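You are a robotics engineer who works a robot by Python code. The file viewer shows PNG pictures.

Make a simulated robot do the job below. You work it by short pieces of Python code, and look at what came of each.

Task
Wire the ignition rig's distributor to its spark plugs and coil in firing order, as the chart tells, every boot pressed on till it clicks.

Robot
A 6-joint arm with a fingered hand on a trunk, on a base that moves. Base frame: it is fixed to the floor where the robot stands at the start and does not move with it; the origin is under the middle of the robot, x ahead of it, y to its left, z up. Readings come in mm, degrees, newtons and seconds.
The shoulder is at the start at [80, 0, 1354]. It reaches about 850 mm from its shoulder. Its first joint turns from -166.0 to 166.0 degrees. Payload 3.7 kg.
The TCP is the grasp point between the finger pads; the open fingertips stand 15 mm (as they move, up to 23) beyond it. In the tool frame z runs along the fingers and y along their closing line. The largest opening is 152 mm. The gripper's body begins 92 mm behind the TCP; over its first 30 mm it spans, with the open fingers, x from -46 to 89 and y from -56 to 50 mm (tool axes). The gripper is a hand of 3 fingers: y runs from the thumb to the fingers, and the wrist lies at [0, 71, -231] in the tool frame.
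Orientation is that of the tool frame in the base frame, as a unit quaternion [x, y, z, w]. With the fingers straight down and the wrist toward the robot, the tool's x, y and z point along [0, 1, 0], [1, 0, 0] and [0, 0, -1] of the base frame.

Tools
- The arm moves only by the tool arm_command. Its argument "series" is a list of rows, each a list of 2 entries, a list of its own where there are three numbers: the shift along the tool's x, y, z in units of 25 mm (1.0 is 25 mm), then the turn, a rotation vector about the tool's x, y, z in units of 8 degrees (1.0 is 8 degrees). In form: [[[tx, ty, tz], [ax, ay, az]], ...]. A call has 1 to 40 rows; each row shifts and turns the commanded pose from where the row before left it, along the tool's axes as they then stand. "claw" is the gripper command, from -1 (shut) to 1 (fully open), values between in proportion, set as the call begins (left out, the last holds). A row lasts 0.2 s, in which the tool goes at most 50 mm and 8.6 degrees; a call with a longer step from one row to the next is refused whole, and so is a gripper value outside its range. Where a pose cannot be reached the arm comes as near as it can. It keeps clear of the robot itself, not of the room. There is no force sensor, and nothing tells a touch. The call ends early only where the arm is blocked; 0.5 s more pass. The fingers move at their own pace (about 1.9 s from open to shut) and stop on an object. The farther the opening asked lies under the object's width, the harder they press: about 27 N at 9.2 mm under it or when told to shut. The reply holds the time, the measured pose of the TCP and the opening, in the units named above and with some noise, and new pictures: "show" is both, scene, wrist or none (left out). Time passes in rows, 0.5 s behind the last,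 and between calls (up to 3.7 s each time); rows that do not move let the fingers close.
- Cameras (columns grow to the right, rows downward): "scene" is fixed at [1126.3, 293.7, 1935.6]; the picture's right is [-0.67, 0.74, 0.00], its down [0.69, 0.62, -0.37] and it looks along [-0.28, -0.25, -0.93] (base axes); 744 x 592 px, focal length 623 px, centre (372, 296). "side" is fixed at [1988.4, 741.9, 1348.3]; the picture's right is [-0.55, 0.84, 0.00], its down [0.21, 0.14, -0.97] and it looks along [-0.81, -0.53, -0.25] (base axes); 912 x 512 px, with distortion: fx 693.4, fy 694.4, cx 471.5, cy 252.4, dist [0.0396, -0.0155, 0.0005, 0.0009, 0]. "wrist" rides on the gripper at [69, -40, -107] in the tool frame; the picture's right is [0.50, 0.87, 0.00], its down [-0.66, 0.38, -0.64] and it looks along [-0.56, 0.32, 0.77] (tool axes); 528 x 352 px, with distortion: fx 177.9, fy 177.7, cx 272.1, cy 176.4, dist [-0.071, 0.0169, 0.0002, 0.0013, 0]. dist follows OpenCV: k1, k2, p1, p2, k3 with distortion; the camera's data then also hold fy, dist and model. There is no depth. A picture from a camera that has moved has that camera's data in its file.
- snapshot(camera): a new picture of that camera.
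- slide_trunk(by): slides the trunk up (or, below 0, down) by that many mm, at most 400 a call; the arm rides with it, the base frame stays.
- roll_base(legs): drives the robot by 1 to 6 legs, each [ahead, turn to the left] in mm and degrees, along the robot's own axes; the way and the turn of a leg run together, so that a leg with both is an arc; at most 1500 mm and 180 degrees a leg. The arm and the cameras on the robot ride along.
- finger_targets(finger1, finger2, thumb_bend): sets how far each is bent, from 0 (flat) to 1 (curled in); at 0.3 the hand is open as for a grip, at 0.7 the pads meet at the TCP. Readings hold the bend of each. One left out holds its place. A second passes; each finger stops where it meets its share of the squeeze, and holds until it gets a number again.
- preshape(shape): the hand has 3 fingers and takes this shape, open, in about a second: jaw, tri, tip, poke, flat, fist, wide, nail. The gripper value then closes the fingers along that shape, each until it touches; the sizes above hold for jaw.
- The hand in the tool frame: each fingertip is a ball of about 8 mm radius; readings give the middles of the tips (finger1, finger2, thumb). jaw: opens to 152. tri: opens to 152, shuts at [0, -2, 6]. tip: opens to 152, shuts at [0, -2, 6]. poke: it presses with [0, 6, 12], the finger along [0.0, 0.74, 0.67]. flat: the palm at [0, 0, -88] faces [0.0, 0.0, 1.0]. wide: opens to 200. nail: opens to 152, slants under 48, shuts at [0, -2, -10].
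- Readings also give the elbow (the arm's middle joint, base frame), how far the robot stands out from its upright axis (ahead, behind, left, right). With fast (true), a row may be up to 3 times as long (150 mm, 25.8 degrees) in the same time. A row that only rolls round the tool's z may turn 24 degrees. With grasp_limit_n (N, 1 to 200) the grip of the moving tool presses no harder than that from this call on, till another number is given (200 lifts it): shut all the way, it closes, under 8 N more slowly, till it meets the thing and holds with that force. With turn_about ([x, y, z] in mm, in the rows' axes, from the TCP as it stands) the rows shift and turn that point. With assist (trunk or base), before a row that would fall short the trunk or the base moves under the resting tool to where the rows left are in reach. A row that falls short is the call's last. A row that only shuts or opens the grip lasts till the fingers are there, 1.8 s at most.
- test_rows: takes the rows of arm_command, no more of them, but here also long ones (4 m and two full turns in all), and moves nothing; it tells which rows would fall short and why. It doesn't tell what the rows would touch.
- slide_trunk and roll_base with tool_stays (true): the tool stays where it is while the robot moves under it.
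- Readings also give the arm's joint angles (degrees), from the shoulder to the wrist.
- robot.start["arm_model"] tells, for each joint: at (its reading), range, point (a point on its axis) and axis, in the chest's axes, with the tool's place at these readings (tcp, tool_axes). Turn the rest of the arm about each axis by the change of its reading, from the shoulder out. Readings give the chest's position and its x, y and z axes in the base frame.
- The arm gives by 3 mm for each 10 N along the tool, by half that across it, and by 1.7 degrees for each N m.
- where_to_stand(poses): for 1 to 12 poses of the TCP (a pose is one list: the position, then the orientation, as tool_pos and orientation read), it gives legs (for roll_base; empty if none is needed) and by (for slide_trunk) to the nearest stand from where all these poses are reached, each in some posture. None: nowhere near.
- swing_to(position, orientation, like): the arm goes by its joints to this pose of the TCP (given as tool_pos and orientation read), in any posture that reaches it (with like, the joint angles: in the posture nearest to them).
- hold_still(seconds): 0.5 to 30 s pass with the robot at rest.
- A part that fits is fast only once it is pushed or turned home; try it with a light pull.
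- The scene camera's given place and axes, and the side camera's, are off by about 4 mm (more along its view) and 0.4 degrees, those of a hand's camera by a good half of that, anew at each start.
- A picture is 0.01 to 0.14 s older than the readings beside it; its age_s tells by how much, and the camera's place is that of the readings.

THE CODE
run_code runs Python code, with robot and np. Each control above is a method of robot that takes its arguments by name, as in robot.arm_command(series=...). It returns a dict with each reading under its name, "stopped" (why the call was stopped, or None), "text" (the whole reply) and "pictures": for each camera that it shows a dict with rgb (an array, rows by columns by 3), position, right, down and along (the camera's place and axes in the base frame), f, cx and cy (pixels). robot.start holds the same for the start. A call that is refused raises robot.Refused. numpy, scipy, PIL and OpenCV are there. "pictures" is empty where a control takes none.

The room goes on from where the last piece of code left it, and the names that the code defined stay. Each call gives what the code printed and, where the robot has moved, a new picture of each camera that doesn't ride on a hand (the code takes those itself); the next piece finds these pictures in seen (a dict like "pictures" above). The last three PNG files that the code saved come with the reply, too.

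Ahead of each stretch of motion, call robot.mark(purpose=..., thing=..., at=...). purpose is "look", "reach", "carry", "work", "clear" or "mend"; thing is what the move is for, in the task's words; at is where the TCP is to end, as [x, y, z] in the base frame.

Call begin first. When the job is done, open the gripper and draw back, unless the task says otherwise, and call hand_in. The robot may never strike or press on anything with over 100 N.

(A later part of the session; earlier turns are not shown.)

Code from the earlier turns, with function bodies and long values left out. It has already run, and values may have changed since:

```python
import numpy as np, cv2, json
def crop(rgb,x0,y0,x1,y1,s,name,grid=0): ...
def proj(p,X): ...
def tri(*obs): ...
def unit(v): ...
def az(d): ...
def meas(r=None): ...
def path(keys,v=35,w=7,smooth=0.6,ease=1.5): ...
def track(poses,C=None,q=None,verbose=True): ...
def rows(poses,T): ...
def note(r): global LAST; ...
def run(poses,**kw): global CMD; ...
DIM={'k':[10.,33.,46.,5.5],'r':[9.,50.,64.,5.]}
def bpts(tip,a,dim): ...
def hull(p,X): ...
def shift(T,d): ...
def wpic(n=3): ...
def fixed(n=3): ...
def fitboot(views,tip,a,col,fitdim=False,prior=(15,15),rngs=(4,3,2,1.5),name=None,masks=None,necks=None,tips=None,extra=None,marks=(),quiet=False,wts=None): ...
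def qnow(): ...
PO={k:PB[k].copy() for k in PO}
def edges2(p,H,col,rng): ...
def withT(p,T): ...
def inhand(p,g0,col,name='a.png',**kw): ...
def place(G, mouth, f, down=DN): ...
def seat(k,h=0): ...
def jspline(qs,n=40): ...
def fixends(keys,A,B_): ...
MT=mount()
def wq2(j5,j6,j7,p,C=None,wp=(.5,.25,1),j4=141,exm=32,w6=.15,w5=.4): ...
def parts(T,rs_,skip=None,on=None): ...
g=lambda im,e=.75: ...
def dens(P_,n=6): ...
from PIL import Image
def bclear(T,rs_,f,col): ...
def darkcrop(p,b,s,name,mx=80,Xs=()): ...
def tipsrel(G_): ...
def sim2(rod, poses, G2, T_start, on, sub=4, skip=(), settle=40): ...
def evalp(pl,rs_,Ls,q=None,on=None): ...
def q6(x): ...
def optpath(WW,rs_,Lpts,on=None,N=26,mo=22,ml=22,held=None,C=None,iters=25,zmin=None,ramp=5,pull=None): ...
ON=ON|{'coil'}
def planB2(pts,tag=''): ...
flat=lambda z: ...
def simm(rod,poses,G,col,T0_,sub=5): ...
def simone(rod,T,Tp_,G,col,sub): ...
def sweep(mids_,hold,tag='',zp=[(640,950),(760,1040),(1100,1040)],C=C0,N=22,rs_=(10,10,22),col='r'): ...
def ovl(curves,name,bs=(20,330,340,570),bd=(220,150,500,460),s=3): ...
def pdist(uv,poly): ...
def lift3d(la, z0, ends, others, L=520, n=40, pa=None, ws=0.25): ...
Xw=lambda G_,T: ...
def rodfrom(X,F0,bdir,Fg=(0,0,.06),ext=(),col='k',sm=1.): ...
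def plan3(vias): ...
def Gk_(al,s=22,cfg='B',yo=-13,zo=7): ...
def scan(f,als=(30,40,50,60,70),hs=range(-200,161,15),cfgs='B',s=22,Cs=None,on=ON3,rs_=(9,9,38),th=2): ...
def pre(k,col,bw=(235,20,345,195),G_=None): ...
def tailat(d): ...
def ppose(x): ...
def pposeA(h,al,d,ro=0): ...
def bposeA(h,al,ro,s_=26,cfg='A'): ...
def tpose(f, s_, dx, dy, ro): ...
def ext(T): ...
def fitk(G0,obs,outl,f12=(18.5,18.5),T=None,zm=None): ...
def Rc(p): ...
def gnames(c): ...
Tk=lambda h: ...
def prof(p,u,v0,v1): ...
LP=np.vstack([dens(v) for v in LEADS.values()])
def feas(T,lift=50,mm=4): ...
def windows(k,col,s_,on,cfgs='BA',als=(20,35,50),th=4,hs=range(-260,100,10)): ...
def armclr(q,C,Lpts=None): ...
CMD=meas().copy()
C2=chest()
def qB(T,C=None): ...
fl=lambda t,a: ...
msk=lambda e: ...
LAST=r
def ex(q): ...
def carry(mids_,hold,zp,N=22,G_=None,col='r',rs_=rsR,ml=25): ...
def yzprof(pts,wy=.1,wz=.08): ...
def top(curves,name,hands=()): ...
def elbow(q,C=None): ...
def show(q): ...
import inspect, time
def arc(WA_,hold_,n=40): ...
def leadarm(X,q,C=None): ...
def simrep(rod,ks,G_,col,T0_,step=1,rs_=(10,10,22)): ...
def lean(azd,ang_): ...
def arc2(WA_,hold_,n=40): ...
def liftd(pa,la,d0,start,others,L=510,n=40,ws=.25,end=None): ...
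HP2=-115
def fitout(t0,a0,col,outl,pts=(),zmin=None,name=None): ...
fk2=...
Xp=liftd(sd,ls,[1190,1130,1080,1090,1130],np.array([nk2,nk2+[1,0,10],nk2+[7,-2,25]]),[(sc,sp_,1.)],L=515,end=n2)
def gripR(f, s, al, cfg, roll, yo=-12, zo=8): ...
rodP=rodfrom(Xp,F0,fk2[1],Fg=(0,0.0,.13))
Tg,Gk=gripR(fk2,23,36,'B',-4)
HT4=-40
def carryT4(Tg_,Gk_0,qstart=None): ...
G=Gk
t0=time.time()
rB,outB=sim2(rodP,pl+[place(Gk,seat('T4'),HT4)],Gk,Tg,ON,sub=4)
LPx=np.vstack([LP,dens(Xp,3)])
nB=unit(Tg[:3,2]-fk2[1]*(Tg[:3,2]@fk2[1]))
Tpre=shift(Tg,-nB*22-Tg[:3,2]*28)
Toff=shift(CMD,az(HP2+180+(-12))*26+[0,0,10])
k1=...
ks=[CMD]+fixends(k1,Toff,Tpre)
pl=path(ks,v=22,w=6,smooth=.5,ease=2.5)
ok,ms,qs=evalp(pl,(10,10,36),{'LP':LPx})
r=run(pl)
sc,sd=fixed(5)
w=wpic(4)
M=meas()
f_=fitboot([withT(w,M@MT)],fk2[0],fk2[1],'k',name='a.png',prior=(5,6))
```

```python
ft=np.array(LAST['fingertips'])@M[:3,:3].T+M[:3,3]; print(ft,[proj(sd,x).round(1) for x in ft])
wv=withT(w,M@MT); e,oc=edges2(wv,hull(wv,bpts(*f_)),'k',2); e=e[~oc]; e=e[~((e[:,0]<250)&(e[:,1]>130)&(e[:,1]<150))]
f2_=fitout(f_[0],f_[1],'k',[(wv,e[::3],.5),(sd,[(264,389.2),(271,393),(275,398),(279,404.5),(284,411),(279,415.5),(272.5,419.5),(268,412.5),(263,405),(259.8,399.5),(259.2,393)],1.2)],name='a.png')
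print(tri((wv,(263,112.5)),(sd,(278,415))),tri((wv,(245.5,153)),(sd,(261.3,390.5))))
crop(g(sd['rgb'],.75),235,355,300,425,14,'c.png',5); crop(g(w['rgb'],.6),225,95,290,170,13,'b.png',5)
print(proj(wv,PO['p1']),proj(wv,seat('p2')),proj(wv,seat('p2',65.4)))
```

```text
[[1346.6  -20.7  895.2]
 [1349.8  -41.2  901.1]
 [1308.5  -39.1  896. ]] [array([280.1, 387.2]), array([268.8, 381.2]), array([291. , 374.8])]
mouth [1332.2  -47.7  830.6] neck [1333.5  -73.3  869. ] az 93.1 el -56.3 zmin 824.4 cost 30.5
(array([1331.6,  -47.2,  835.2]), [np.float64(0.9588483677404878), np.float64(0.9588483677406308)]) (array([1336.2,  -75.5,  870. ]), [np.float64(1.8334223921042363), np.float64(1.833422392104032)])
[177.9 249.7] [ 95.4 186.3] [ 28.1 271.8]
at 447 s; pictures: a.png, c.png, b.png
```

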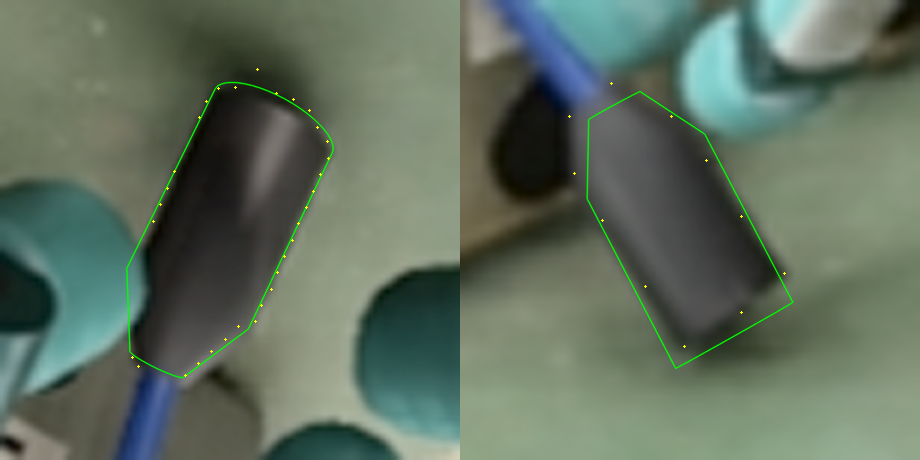

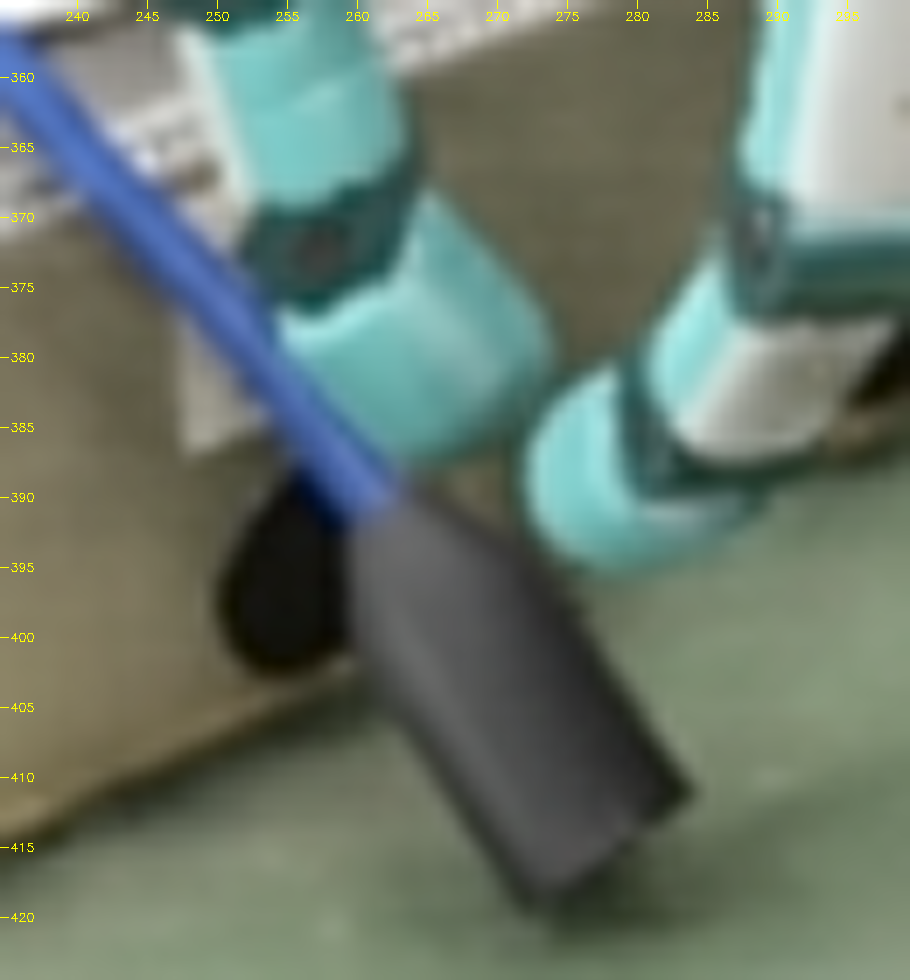

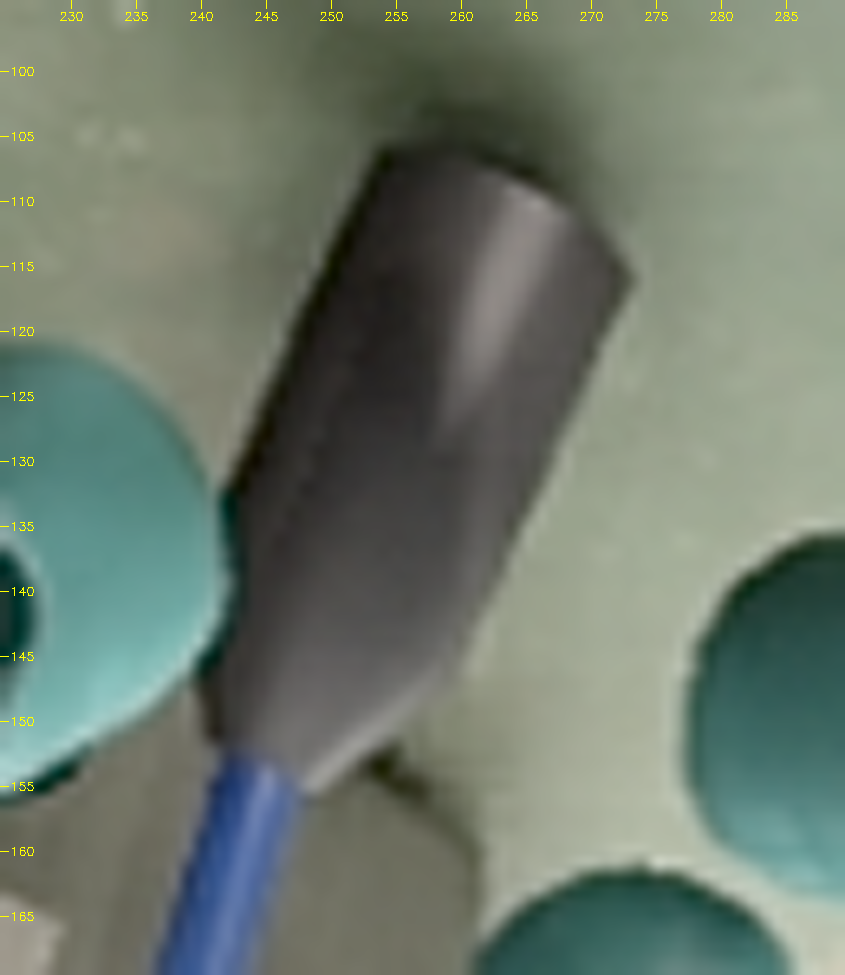

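```python
def azel(a_,e_): return np.array([np.cos(np.radians(e_))*np.cos(np.radians(a_)),np.cos(np.radians(e_))*np.sin(np.radians(a_)),np.sin(np.radians(e_))])
fb=(np.array([1331.5,-47.2,833.3]),azel(95,-54),DIM['k'])
Tg,Gk=gripR(fb,23,36,'B',-3,yo=-14.3,zo=6); print(qB(Tg,C2).round(),parts(Tg,(10,10,35)),bclear(Tg,(11,11,35),fb,'k'))
Tgc=shift(Tg,-(M[:3,3]-CMD[:3,3])*.8); nB=unit(Tg[:3,2]-fb[1]*(Tg[:3,2]@fb[1]))
pl=path([CMD,shift(Tgc,-nB*12-Tg[:3,2]*10),Tgc],v=13,w=3,smooth=.4,ease=1.5); print(len(pl),[bclear(T,(11,11,35),fb,'k') for T in pl]); track(pl)
robot.mark(purpose='reach',thing='black boot of the lead for plug 2',at=Tg[:3,3].round().tolist())
r=run(pl); print(r['fingertips'])
sc,sd=fixed(4); w=wpic(4); Gq=inhand(w,Gk,'k',name='a.png',prior=(4,6)); tipsrel(Gq)
crop(g(sd['rgb'],.75),235,355,300,425,14,'c.png',5); crop(g(w['rgb'],.6),215,85,315,195,9,'b.png',5)
```

```text
[ 53.  47.   0.  35. -41. -90. -51.] {'f1': (15.8, 'table'), 'f2': (21.2, 'table'), 'th': (17.3, 'table'), 'palm': (60.9, 'T2'), 'wrist': (110.9, 'T2'), 'cam': (27.6, 'T2')} [1.4, 1.4, 1.5]
6 [[34.8, 30.8, 32.9], [25.8, 21.1, 22.4], [16.6, 10.0, 13.3], [7.9, 1.4, 6.5], [1.8, -0.2, 2.7], [0.4, 0.5, 2.4]]
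rows 6 maxstep 6.8 minmarg 11.9 end [ 53.2  46.5   0.   36.8 -41.  -90.7 -51.3]
t 448.8 pos [1346.6, -56.5, 858.7] dev [1.1 0.2 1.5] ang [ 0.3  0.  -0. ] q [53.1, 46.9, 0.0, 36.5, -40.9, -90.9, -51.4] stopped None
[[11.4, 5.8, 5.7], [-10.1, 5.5, 5.9], [-0.1, -34.9, 6.4]]
mouth in tool [ 18.6 -13.9  19.2] axis [81.1  0.9 58.5] tilt 35.8 tips s [13.6 30.9 22.9] dist [20.9 20.5 20.8] h [-6.9  5.9  0.7]
G [ 18.6 -13.9  19.2] [81.1  0.9 58.5] s [13.6 30.9 22.9] h [-6.9  5.9  0.7] lat [ 19.7  19.7 -20.8]
at 449 s; pictures: scene, side, a.png, c.png, b.png
```

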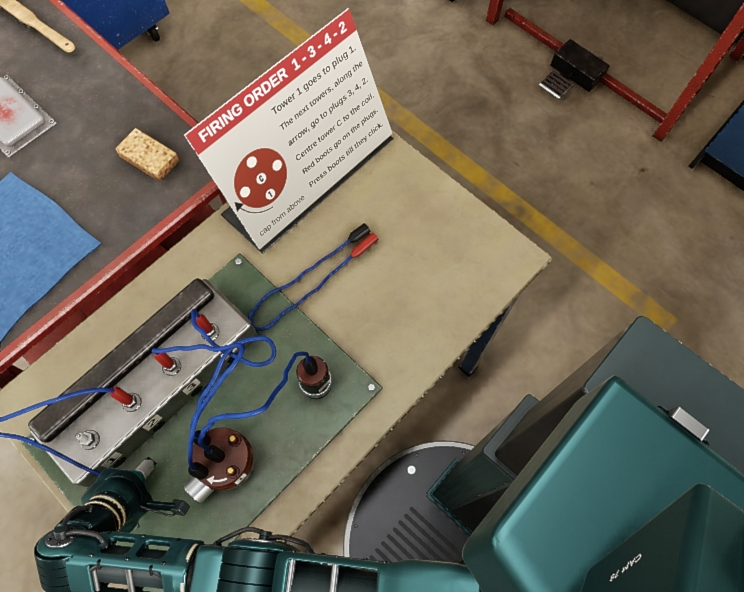

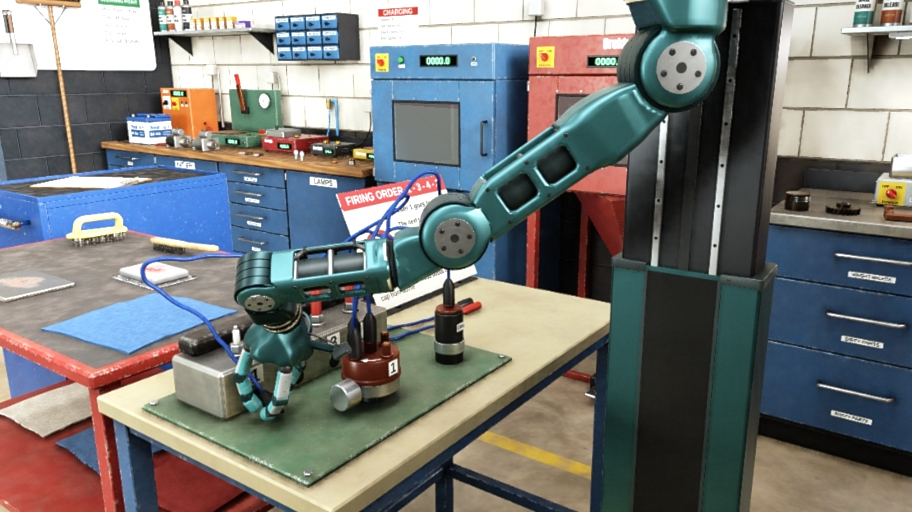

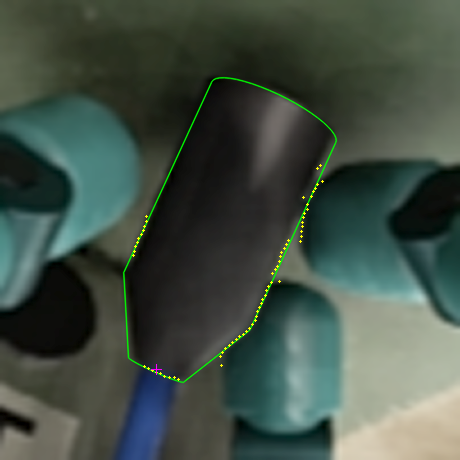

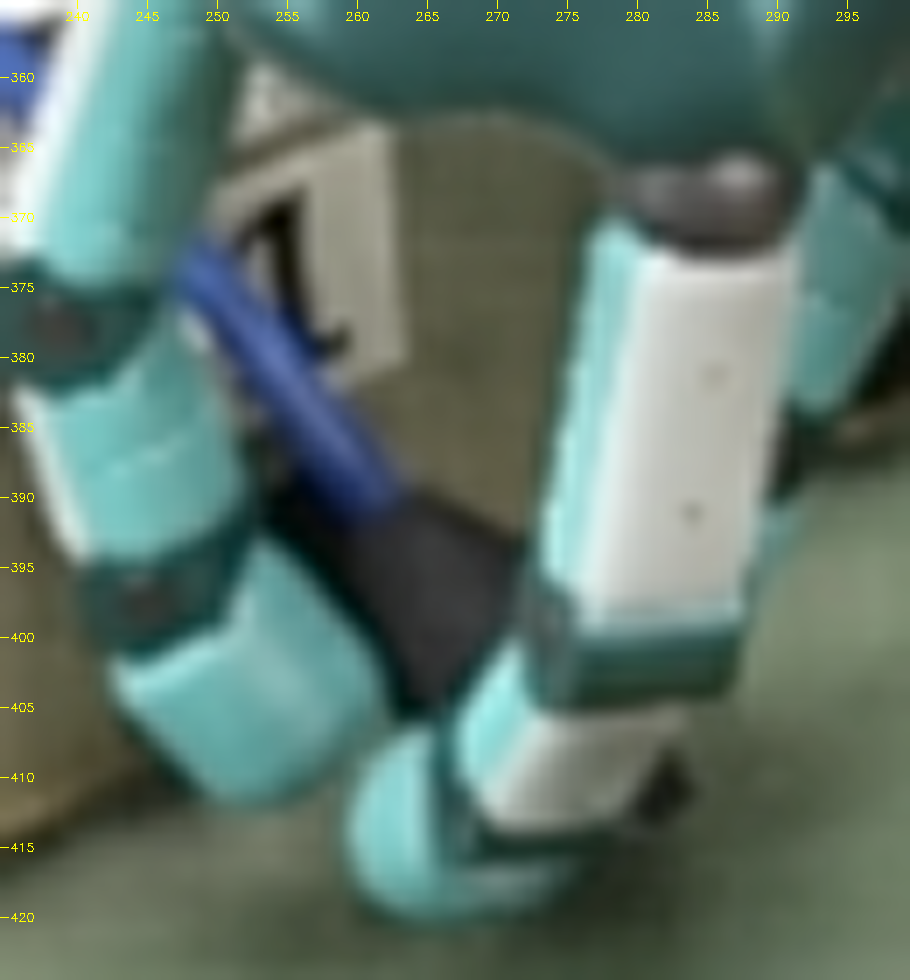

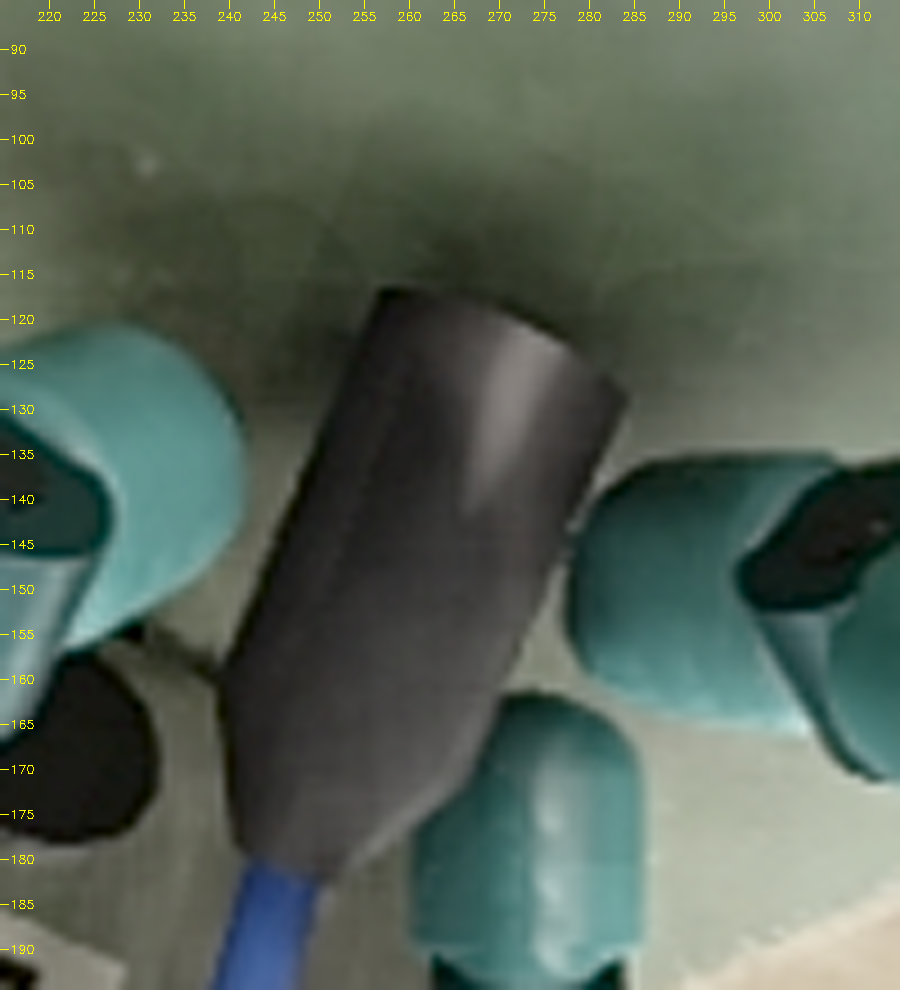

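```python
robot.mark(purpose='reach',thing='grip the black boot of the lead for plug 2',at=CMD[:3,3].round().tolist())
r=robot.finger_targets(finger1=.70,finger2=.70,thumb_bend=.75); note(r); print(r['fingertips'],r['bend'])
sc,sd=fixed(4); w=wpic(4); Gq=inhand(w,(Gq[0]+[0,2.5,0],Gq[1]),'k',name='a.png',prior=(4,6)); tipsrel(Gq)
crop(g(sd['rgb'],.75),235,355,300,425,14,'c.png',5); crop(g(w['rgb'],.6),215,85,315,195,9,'b.png',5)
```

```text
t 449.9 pos [1346.4, -57.4, 859.8] dev [ 0.9 -0.7  2.6] ang [0.1 0.  0.1] q [53.1, 46.8, 0.0, 36.7, -41.0, -91.1, -51.6] stopped None
[[10.6, 5.5, 8.3], [-9.2, 4.7, 7.4], [0.1, -23.7, 9.9]] [0.67, 0.69, 0.65]
mouth in tool [ 25.6 -15.7  12.5] axis [75.  -7.5 65.8] tilt 41.1 tips s [15.6 30.9 20.2] dist [21.2 26.3 17.7] h [ 8.  20.3 14.2]
G [ 25.6 -15.7  12.5] [75.  -7.5 65.8] s [15.6 30.9 20.2] h [ 8.  20.3 14.2] lat [ 19.6  16.8 -10.5]
at 451 s; pictures: scene, side, a.png, c.png, b.png
```

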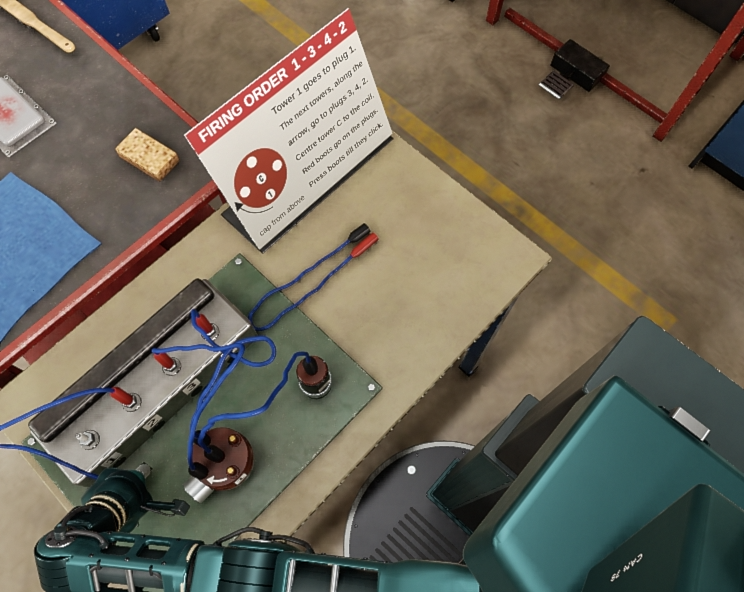

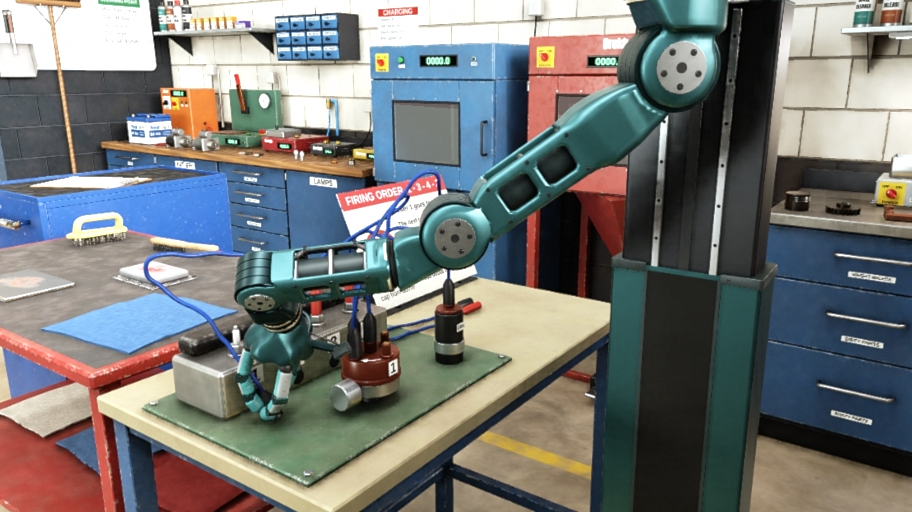

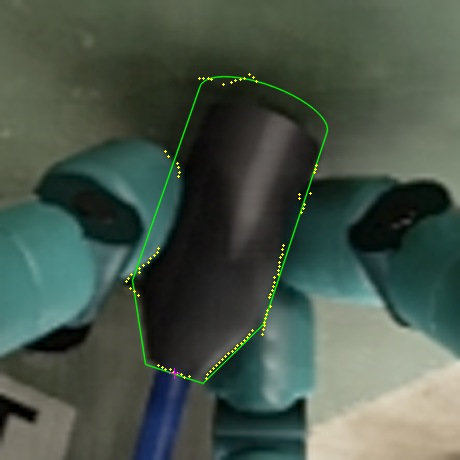

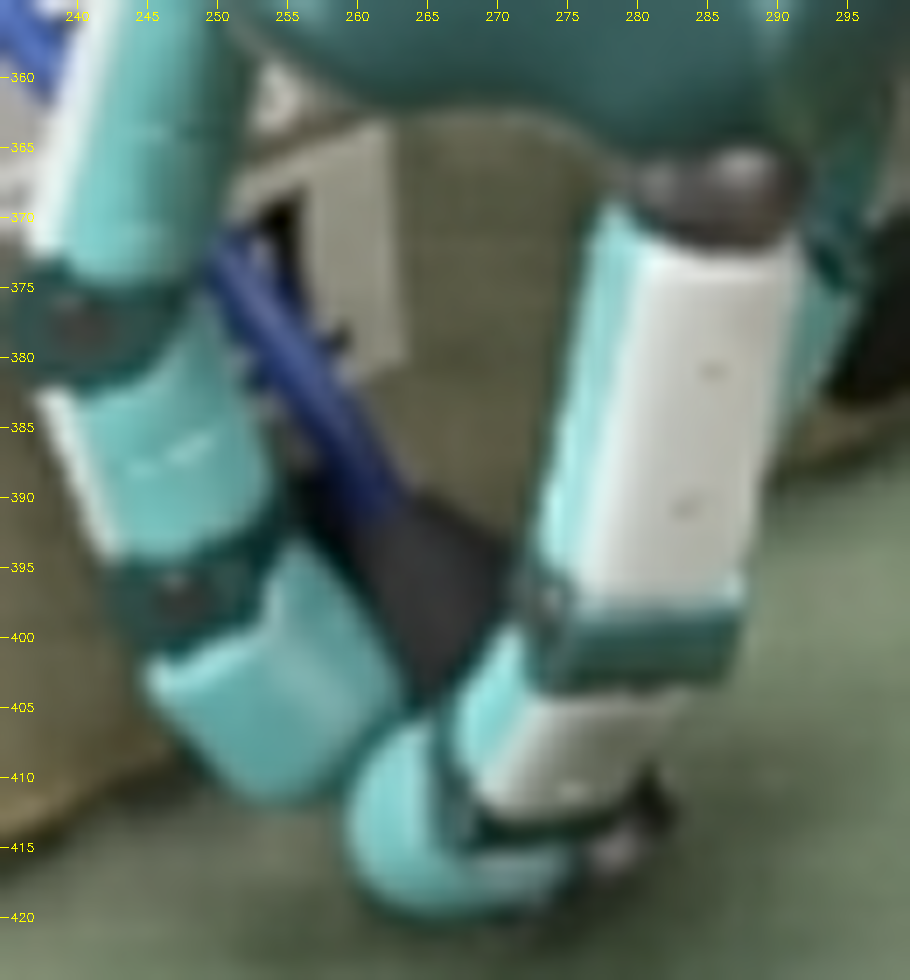

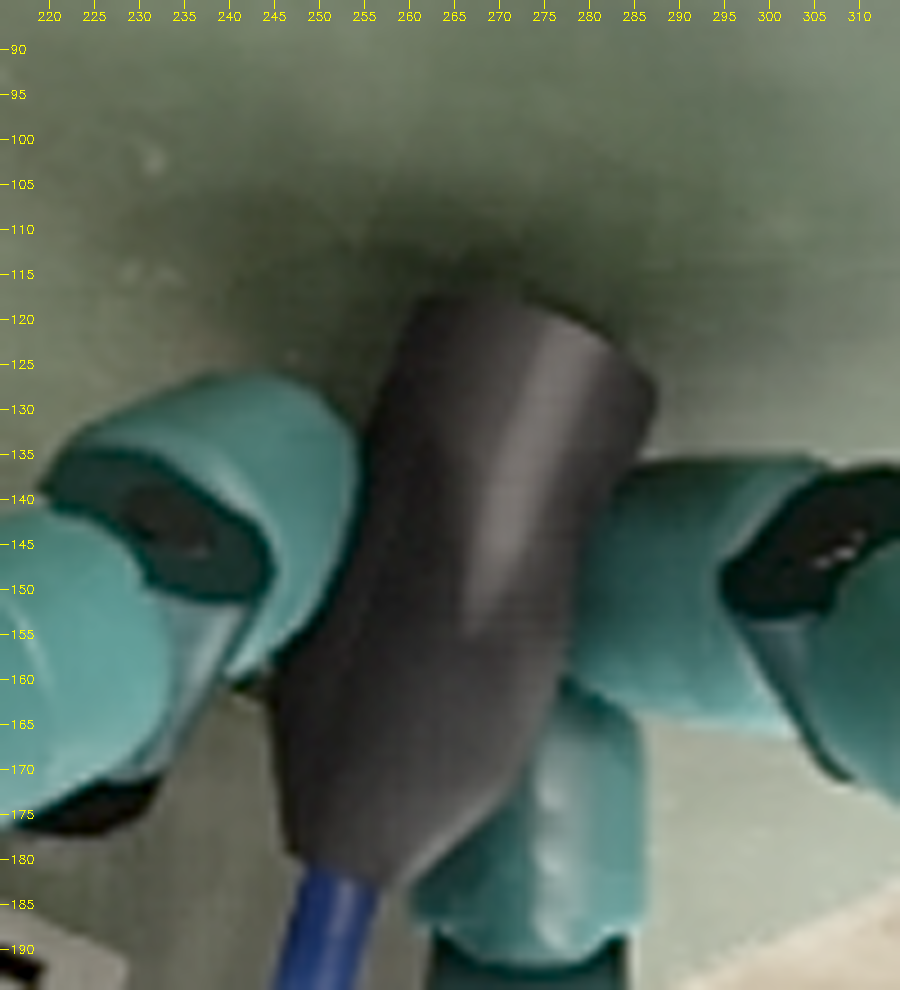

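```python
wt_=withT(w,MT)
P_=[(260.5,118),(266,117),(272,117.5),(279,120.5),(284,124),(287.5,128.5),(285,135),(277.3,158),(274,167),(270.5,173),(264,178),(258,183),(247,178),(245.5,170),(244.5,161),(257.5,126)]
f=fitout([18.6,-10.5,19.2],[.81,0,.585],'k',[(wt_,P_,.5)],name='a.png'); G=(f[0],f[1]); tipsrel(G); print(np.degrees(np.arcsin(G[1][2])))
M=meas(); print(M[:3,:3]@G[0]+M[:3,3],M[:3,:3]@G[1]*100,proj(sd,M[:3,:3]@(G[0]-G[1]*46.1)+M[:3,3]))
```

```text
mouth [ 17.8 -11.3  23.7] neck [-15.4  -9.5  -8.2] az 356.9 el 43.9 zmin -11.8 cost 1.6
G [ 17.8 -11.3  23.7] [72.  -3.9 69.3] s [16.5 31.4 21.8] h [-5.5  7.6  1.8] lat [ 16.4  14.5 -13.3]
43.85195254562333
[1334.8  -49.2  831.4] [ -7.4  46.7 -88.1] [263.  391.4]
at 451 s; pictures: a.png
```

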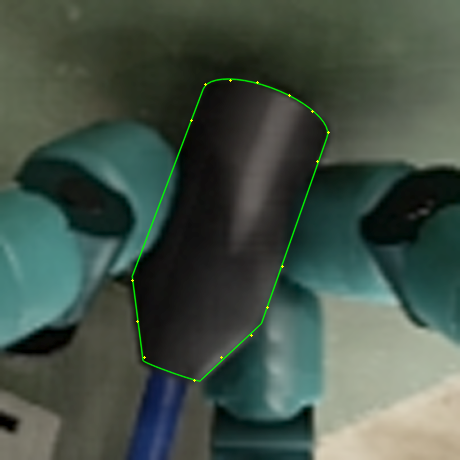

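```python
G=(np.array([18,-11.2,23.]),unit([.745,-.035,.666])); HT4=-36
def carryT4(Gk_0):
    hold=[((1160,80,972),-42),((1160,50,960),-38),((1163,28.5,950),HT4)]
    hq=[qB(place(Gk_0,*p),C2) for p in hold]
    W1=[qnow(),wq2(-42,-98,-56,(1340,-20,915),exm=-999),wq2(-40,-100,-72,(1320,70,960),exm=-999),wq2(-25,-85,-98,(1235,115,992),exm=-999),hq[0]]
    for q in hq: show(q)
    k1,Z=optpath(W1,(10,10,26),LP,held=(*Gk_0,'k'),N=16,ml=24,mo=26,ramp=8,iters=14)
    return fixends(jspline([q6(z) for z in Z[:-2:2]]+hq,90),CMD,place(Gk_0,*hold[-1]))
ks=carryT4(G); pl=path(ks,v=26,w=5.5,smooth=.6,ease=3.5); ok,ms,qs=evalp(pl,(10,10,26),{'LP':LP})
print([(T[:3,:3]@G[0]+T[:3,3]).round().astype(int).tolist() for T in pl]); print([armclr(q,C2) for q in qs]); print(parts(pl[-1],(10,10,26)))
r=robot.test_rows(series=rows(pl,CMD)); print(r['text'][:200])
```

```text
[89, -12, 0, 142, -3, -73, -116] tcp [1163.   91. 1001.] neck az -35 el 90 hand az -42 el -42 fing el 2 elbow [1081.  479. 1012.]
[92, -7, 0, 135, 4, -70, -122] tcp [1162.   61.  989.] neck az -37 el 90 hand az -38 el -42 fing el 2 elbow [1082.  449. 1010.]
[93, -4, 0, 129, 6, -68, -125] tcp [1165.   40.  979.] neck az -37 el 90 hand az -36 el -42 fing el 2 elbow [1081.  430. 1010.]
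rows 19 maxstep 13.7 minmarg 5.5 end [  93.1   -3.4    0.   129.2    6.8  -68.4 -124.9]
clear [17, 23, 31, 28, 29, 32, 26, 22, 22, 25, 28, 30, 28, 33, 47, 37, 22, 14, 12] (12.2, 'C', 'f2')
LP [38, 40, 43, 46, 41, 40, 33, 26, 22, 24, 28, 29, 32, 35, 46, 34, 21, 13, 11]
ex 115
[[1336, -46, 831], [1341, -38, 837], [1346, -24, 846], [1350, -7, 859], [1351, 11, 873], [1349, 29, 887], [1343, 46, 900], [1331, 62, 914], [1314, 73, 927], [1293, 80, 937], [1269, 83, 945], [1245, 84, 952], [1219, 84, 957], [1194, 83, 962], [1168, 79, 968], [1160, 58, 963], [1161, 41, 956], [1163, 32, 951], [1163, 28, 950]]
[(124, 124), (125, 125), (128, 128), (132, 135), (136, 143), (139, 154), (136, 164), (127, 155), (116, 149), (106, 146), (98, 144), (96, 143), (98, 143), (104, 144), (110, 144), (94, 143), (78, 143), (68, 143), (65, 143)]
{'f1': (17.7, 'C'), 'f2': (12.2, 'C'), 'th': (29.3, 'C'), 'palm': (72.7, 'coil'), 'wrist': (129.0, 'coil'), 'cam': (34.0, 'coil')}
every row is in reach
fingertips at the last pose, as now bent (base frame): [[1168.0, 45.0, 968.0], [1176.0, 37.0, 982.0], [1156.0, 15.0, 973.0]]
at 451 s; pictures: scene, side
```

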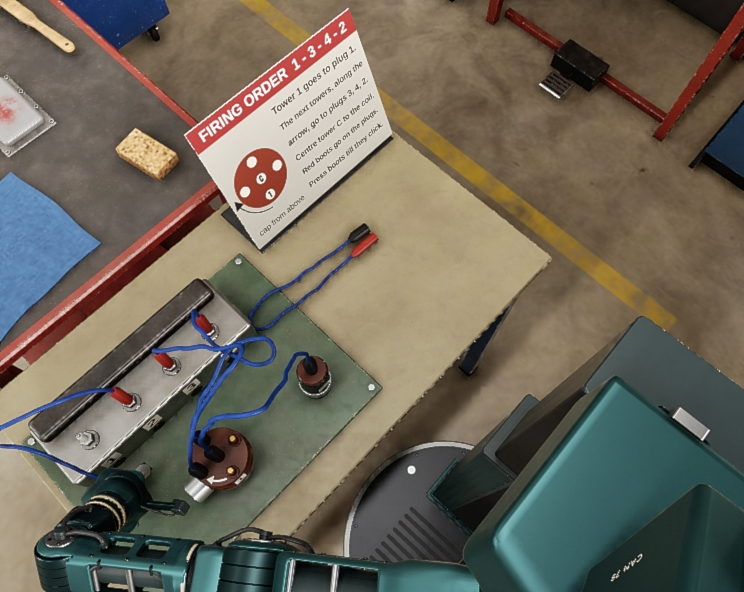

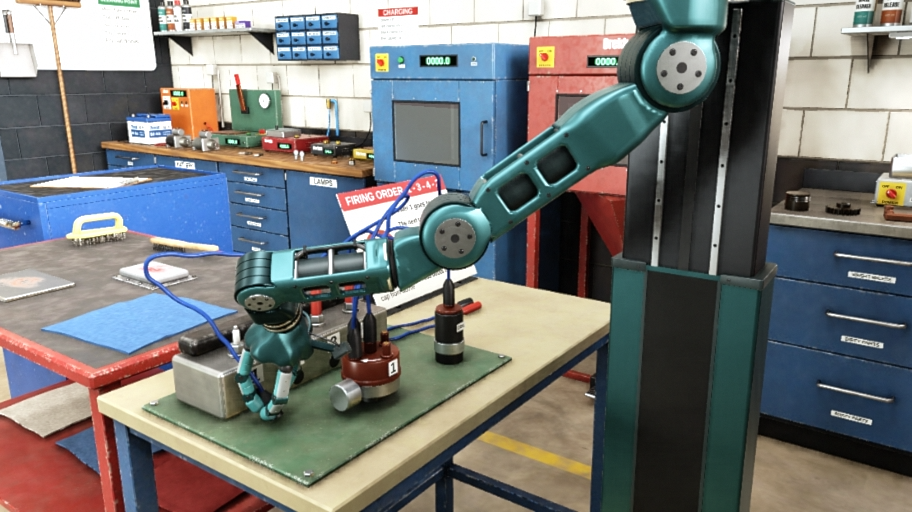

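```python
robot.mark(purpose='carry',thing='black boot to the tower for plug 2',at=pl[-1][:3,3].round().tolist())
r=run(pl); print(r['fingertips'])
sc,sd=fixed(5); w=wpic(4); pre('T4','k'); Image.fromarray(g(w['rgb'],.6)).resize((1056,704)).save('c.png')
```

```text
t 454.8 pos [1165.4, 40.1, 979.8] dev [0.2 0.4 0.7] ang [0.  0.2 0.1] q [92.8, -3.3, 0.0, 129.5, 6.6, -68.7, -124.8] stopped None
[[9.6, 5.9, 7.0], [-7.7, 3.8, 5.9], [-0.4, -24.9, 9.8]]
{'T1': [320.9, 132.8], 'T2': [290.6, 138.9], 'T3': [253.1, 117.4], 'T4': [277.1, 104.2]}
at 455 s; pictures: scene, side, b.png, a.png, c.png
```

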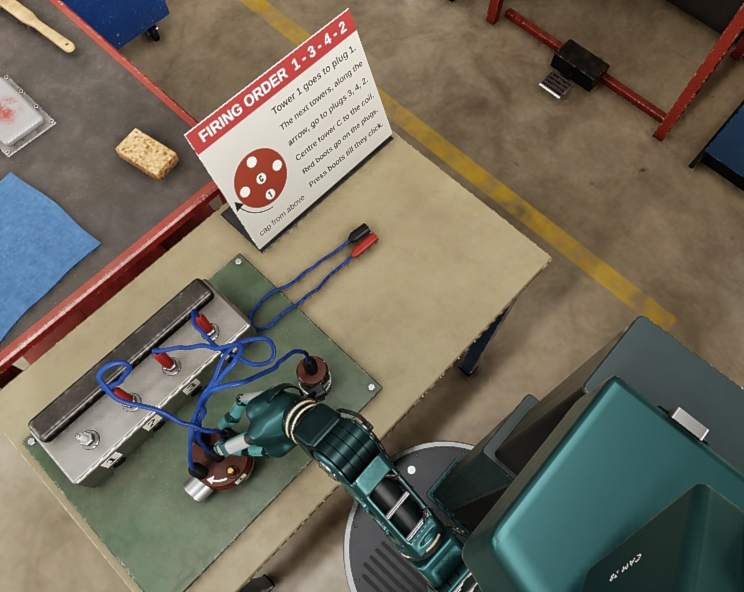

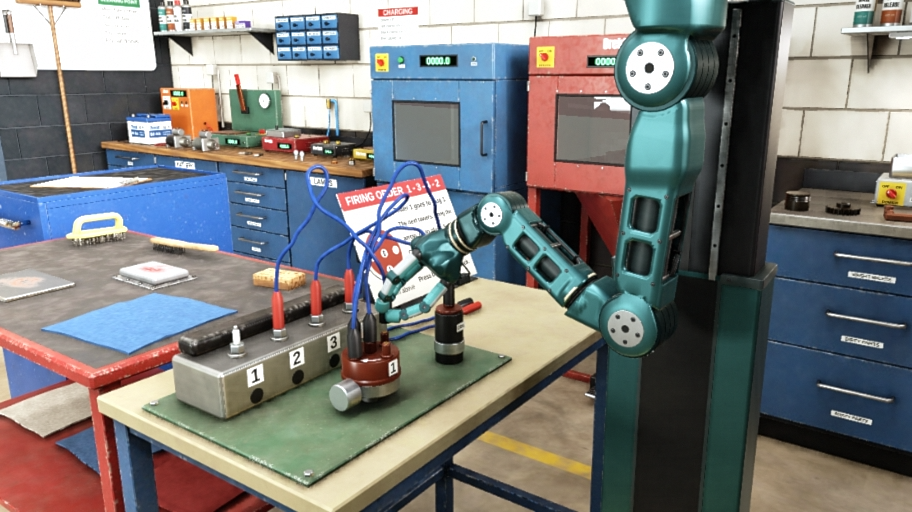

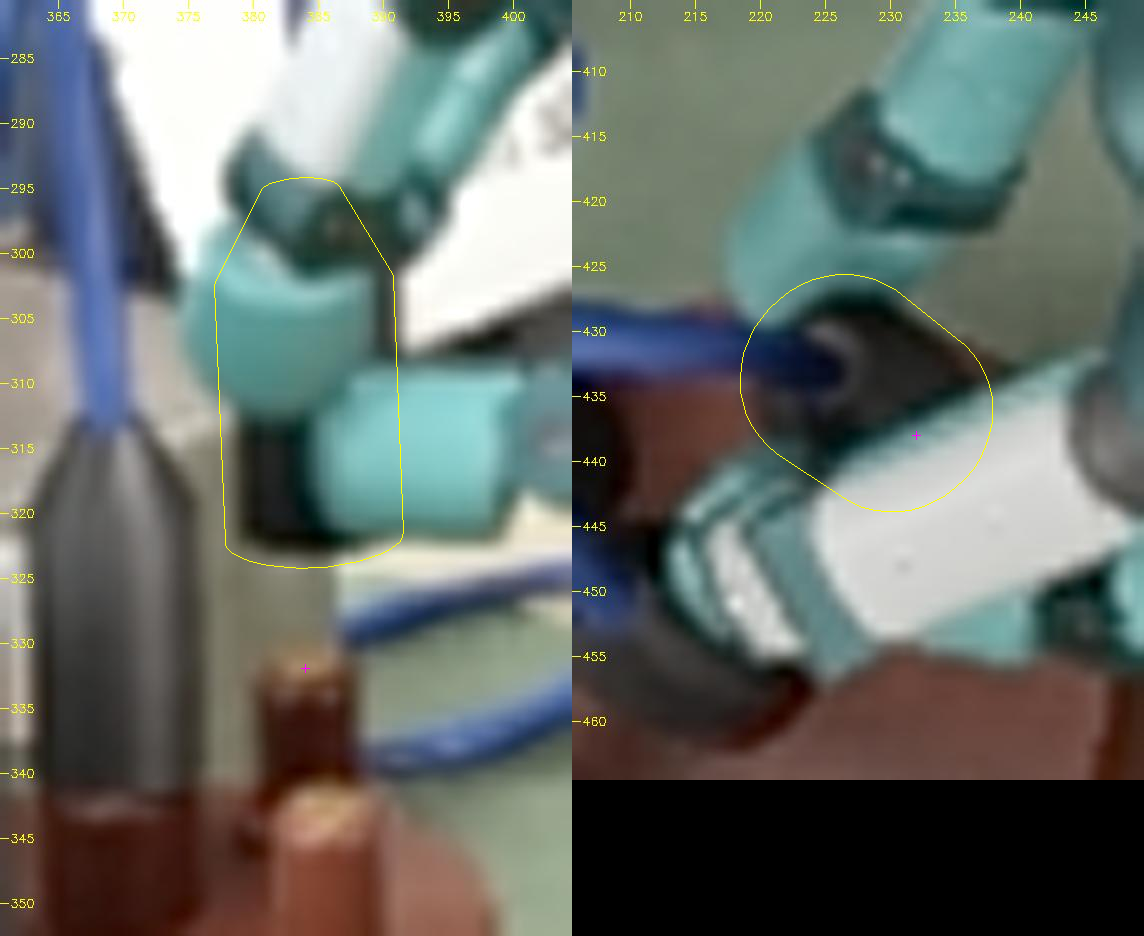

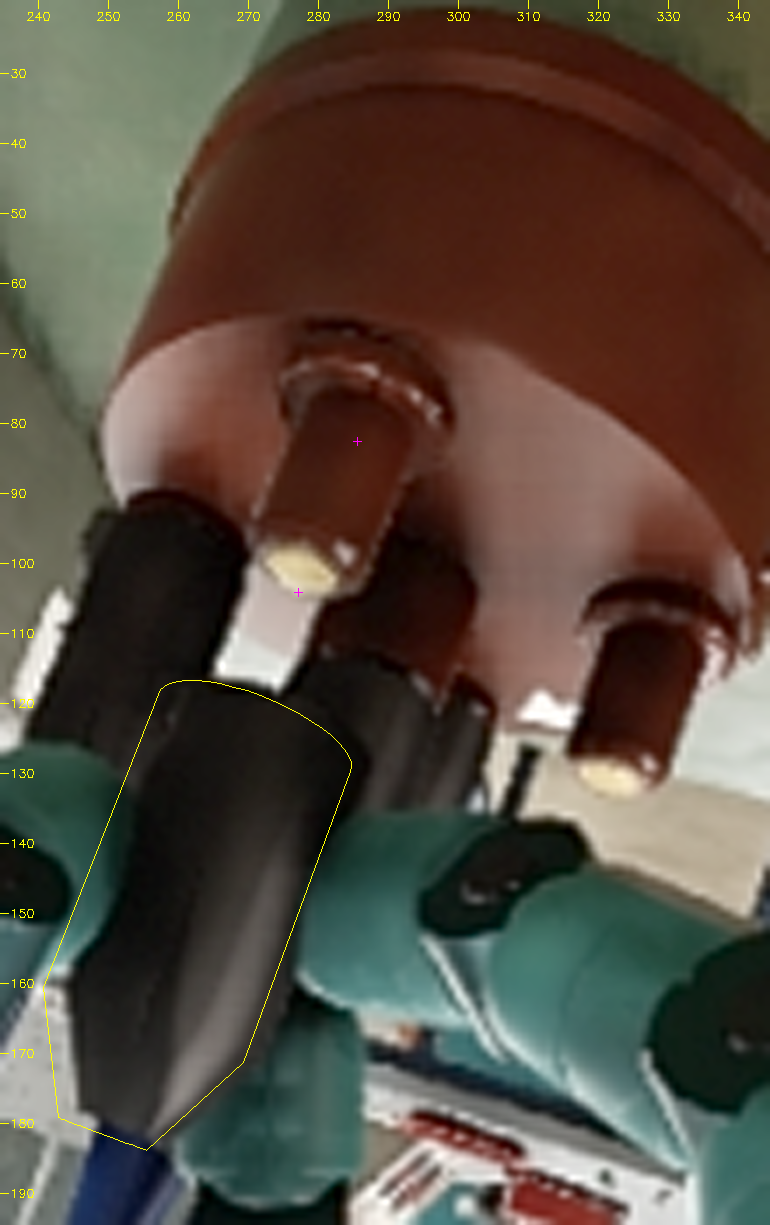

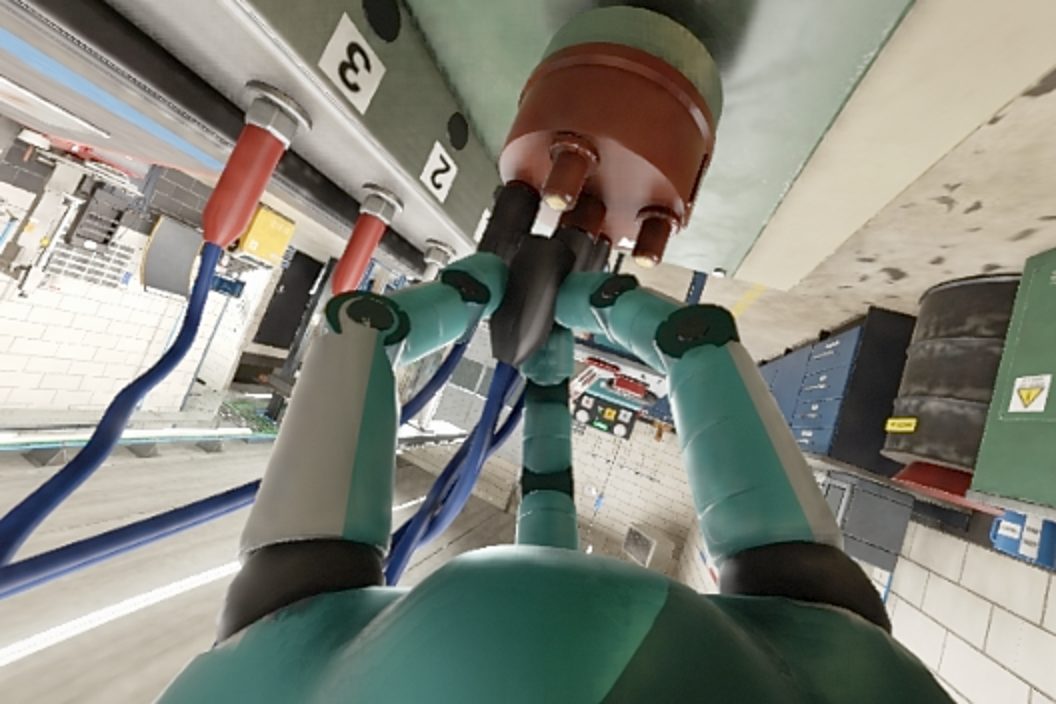

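```python
w=wpic(8); sc,sd=fixed(6)
darkcrop(w,(235,90,305,190),13,'a.png',mx=70)
ims=[]
for p,b,s,e in ((sd,(370,288,402,346),17,.6),(sc,(210,418,245,450),22,.55)):
    crop(g(p['rgb'],e),*b,s,'tmp.jpg',5); ims.append(np.array(Image.open('tmp.jpg')))
H_=max(i.shape[0] for i in ims); Image.fromarray(np.hstack([np.pad(i,((0,H_-i.shape[0]),(0,0),(0,0))) for i in ims])).save('b.png')
def cen(p,b,thr):
    im=p['rgb'][b[1]:b[3],b[0]:b[2]].astype(float); m=(im[...,1]>thr)&(im[...,0]-im[...,2]>25); yy,xx=np.nonzero(m); return np.array([xx.mean()+b[0],yy.mean()+b[1]]),m.sum()
print(cen(w,(268,92,288,108),110),cen(w,(314,124,330,136),110)); wv=withT(w,meas()@MT); print([proj(wv,PO[k]) for k in ('T4','T1')])
```

```text
(array([276.5, 102.9]), np.int64(80)) (array([320.6, 132. ]), np.int64(105))
[array([279.9, 104.8]), array([322.7, 133.2])]
at 455 s; pictures: a.png, b.png
```

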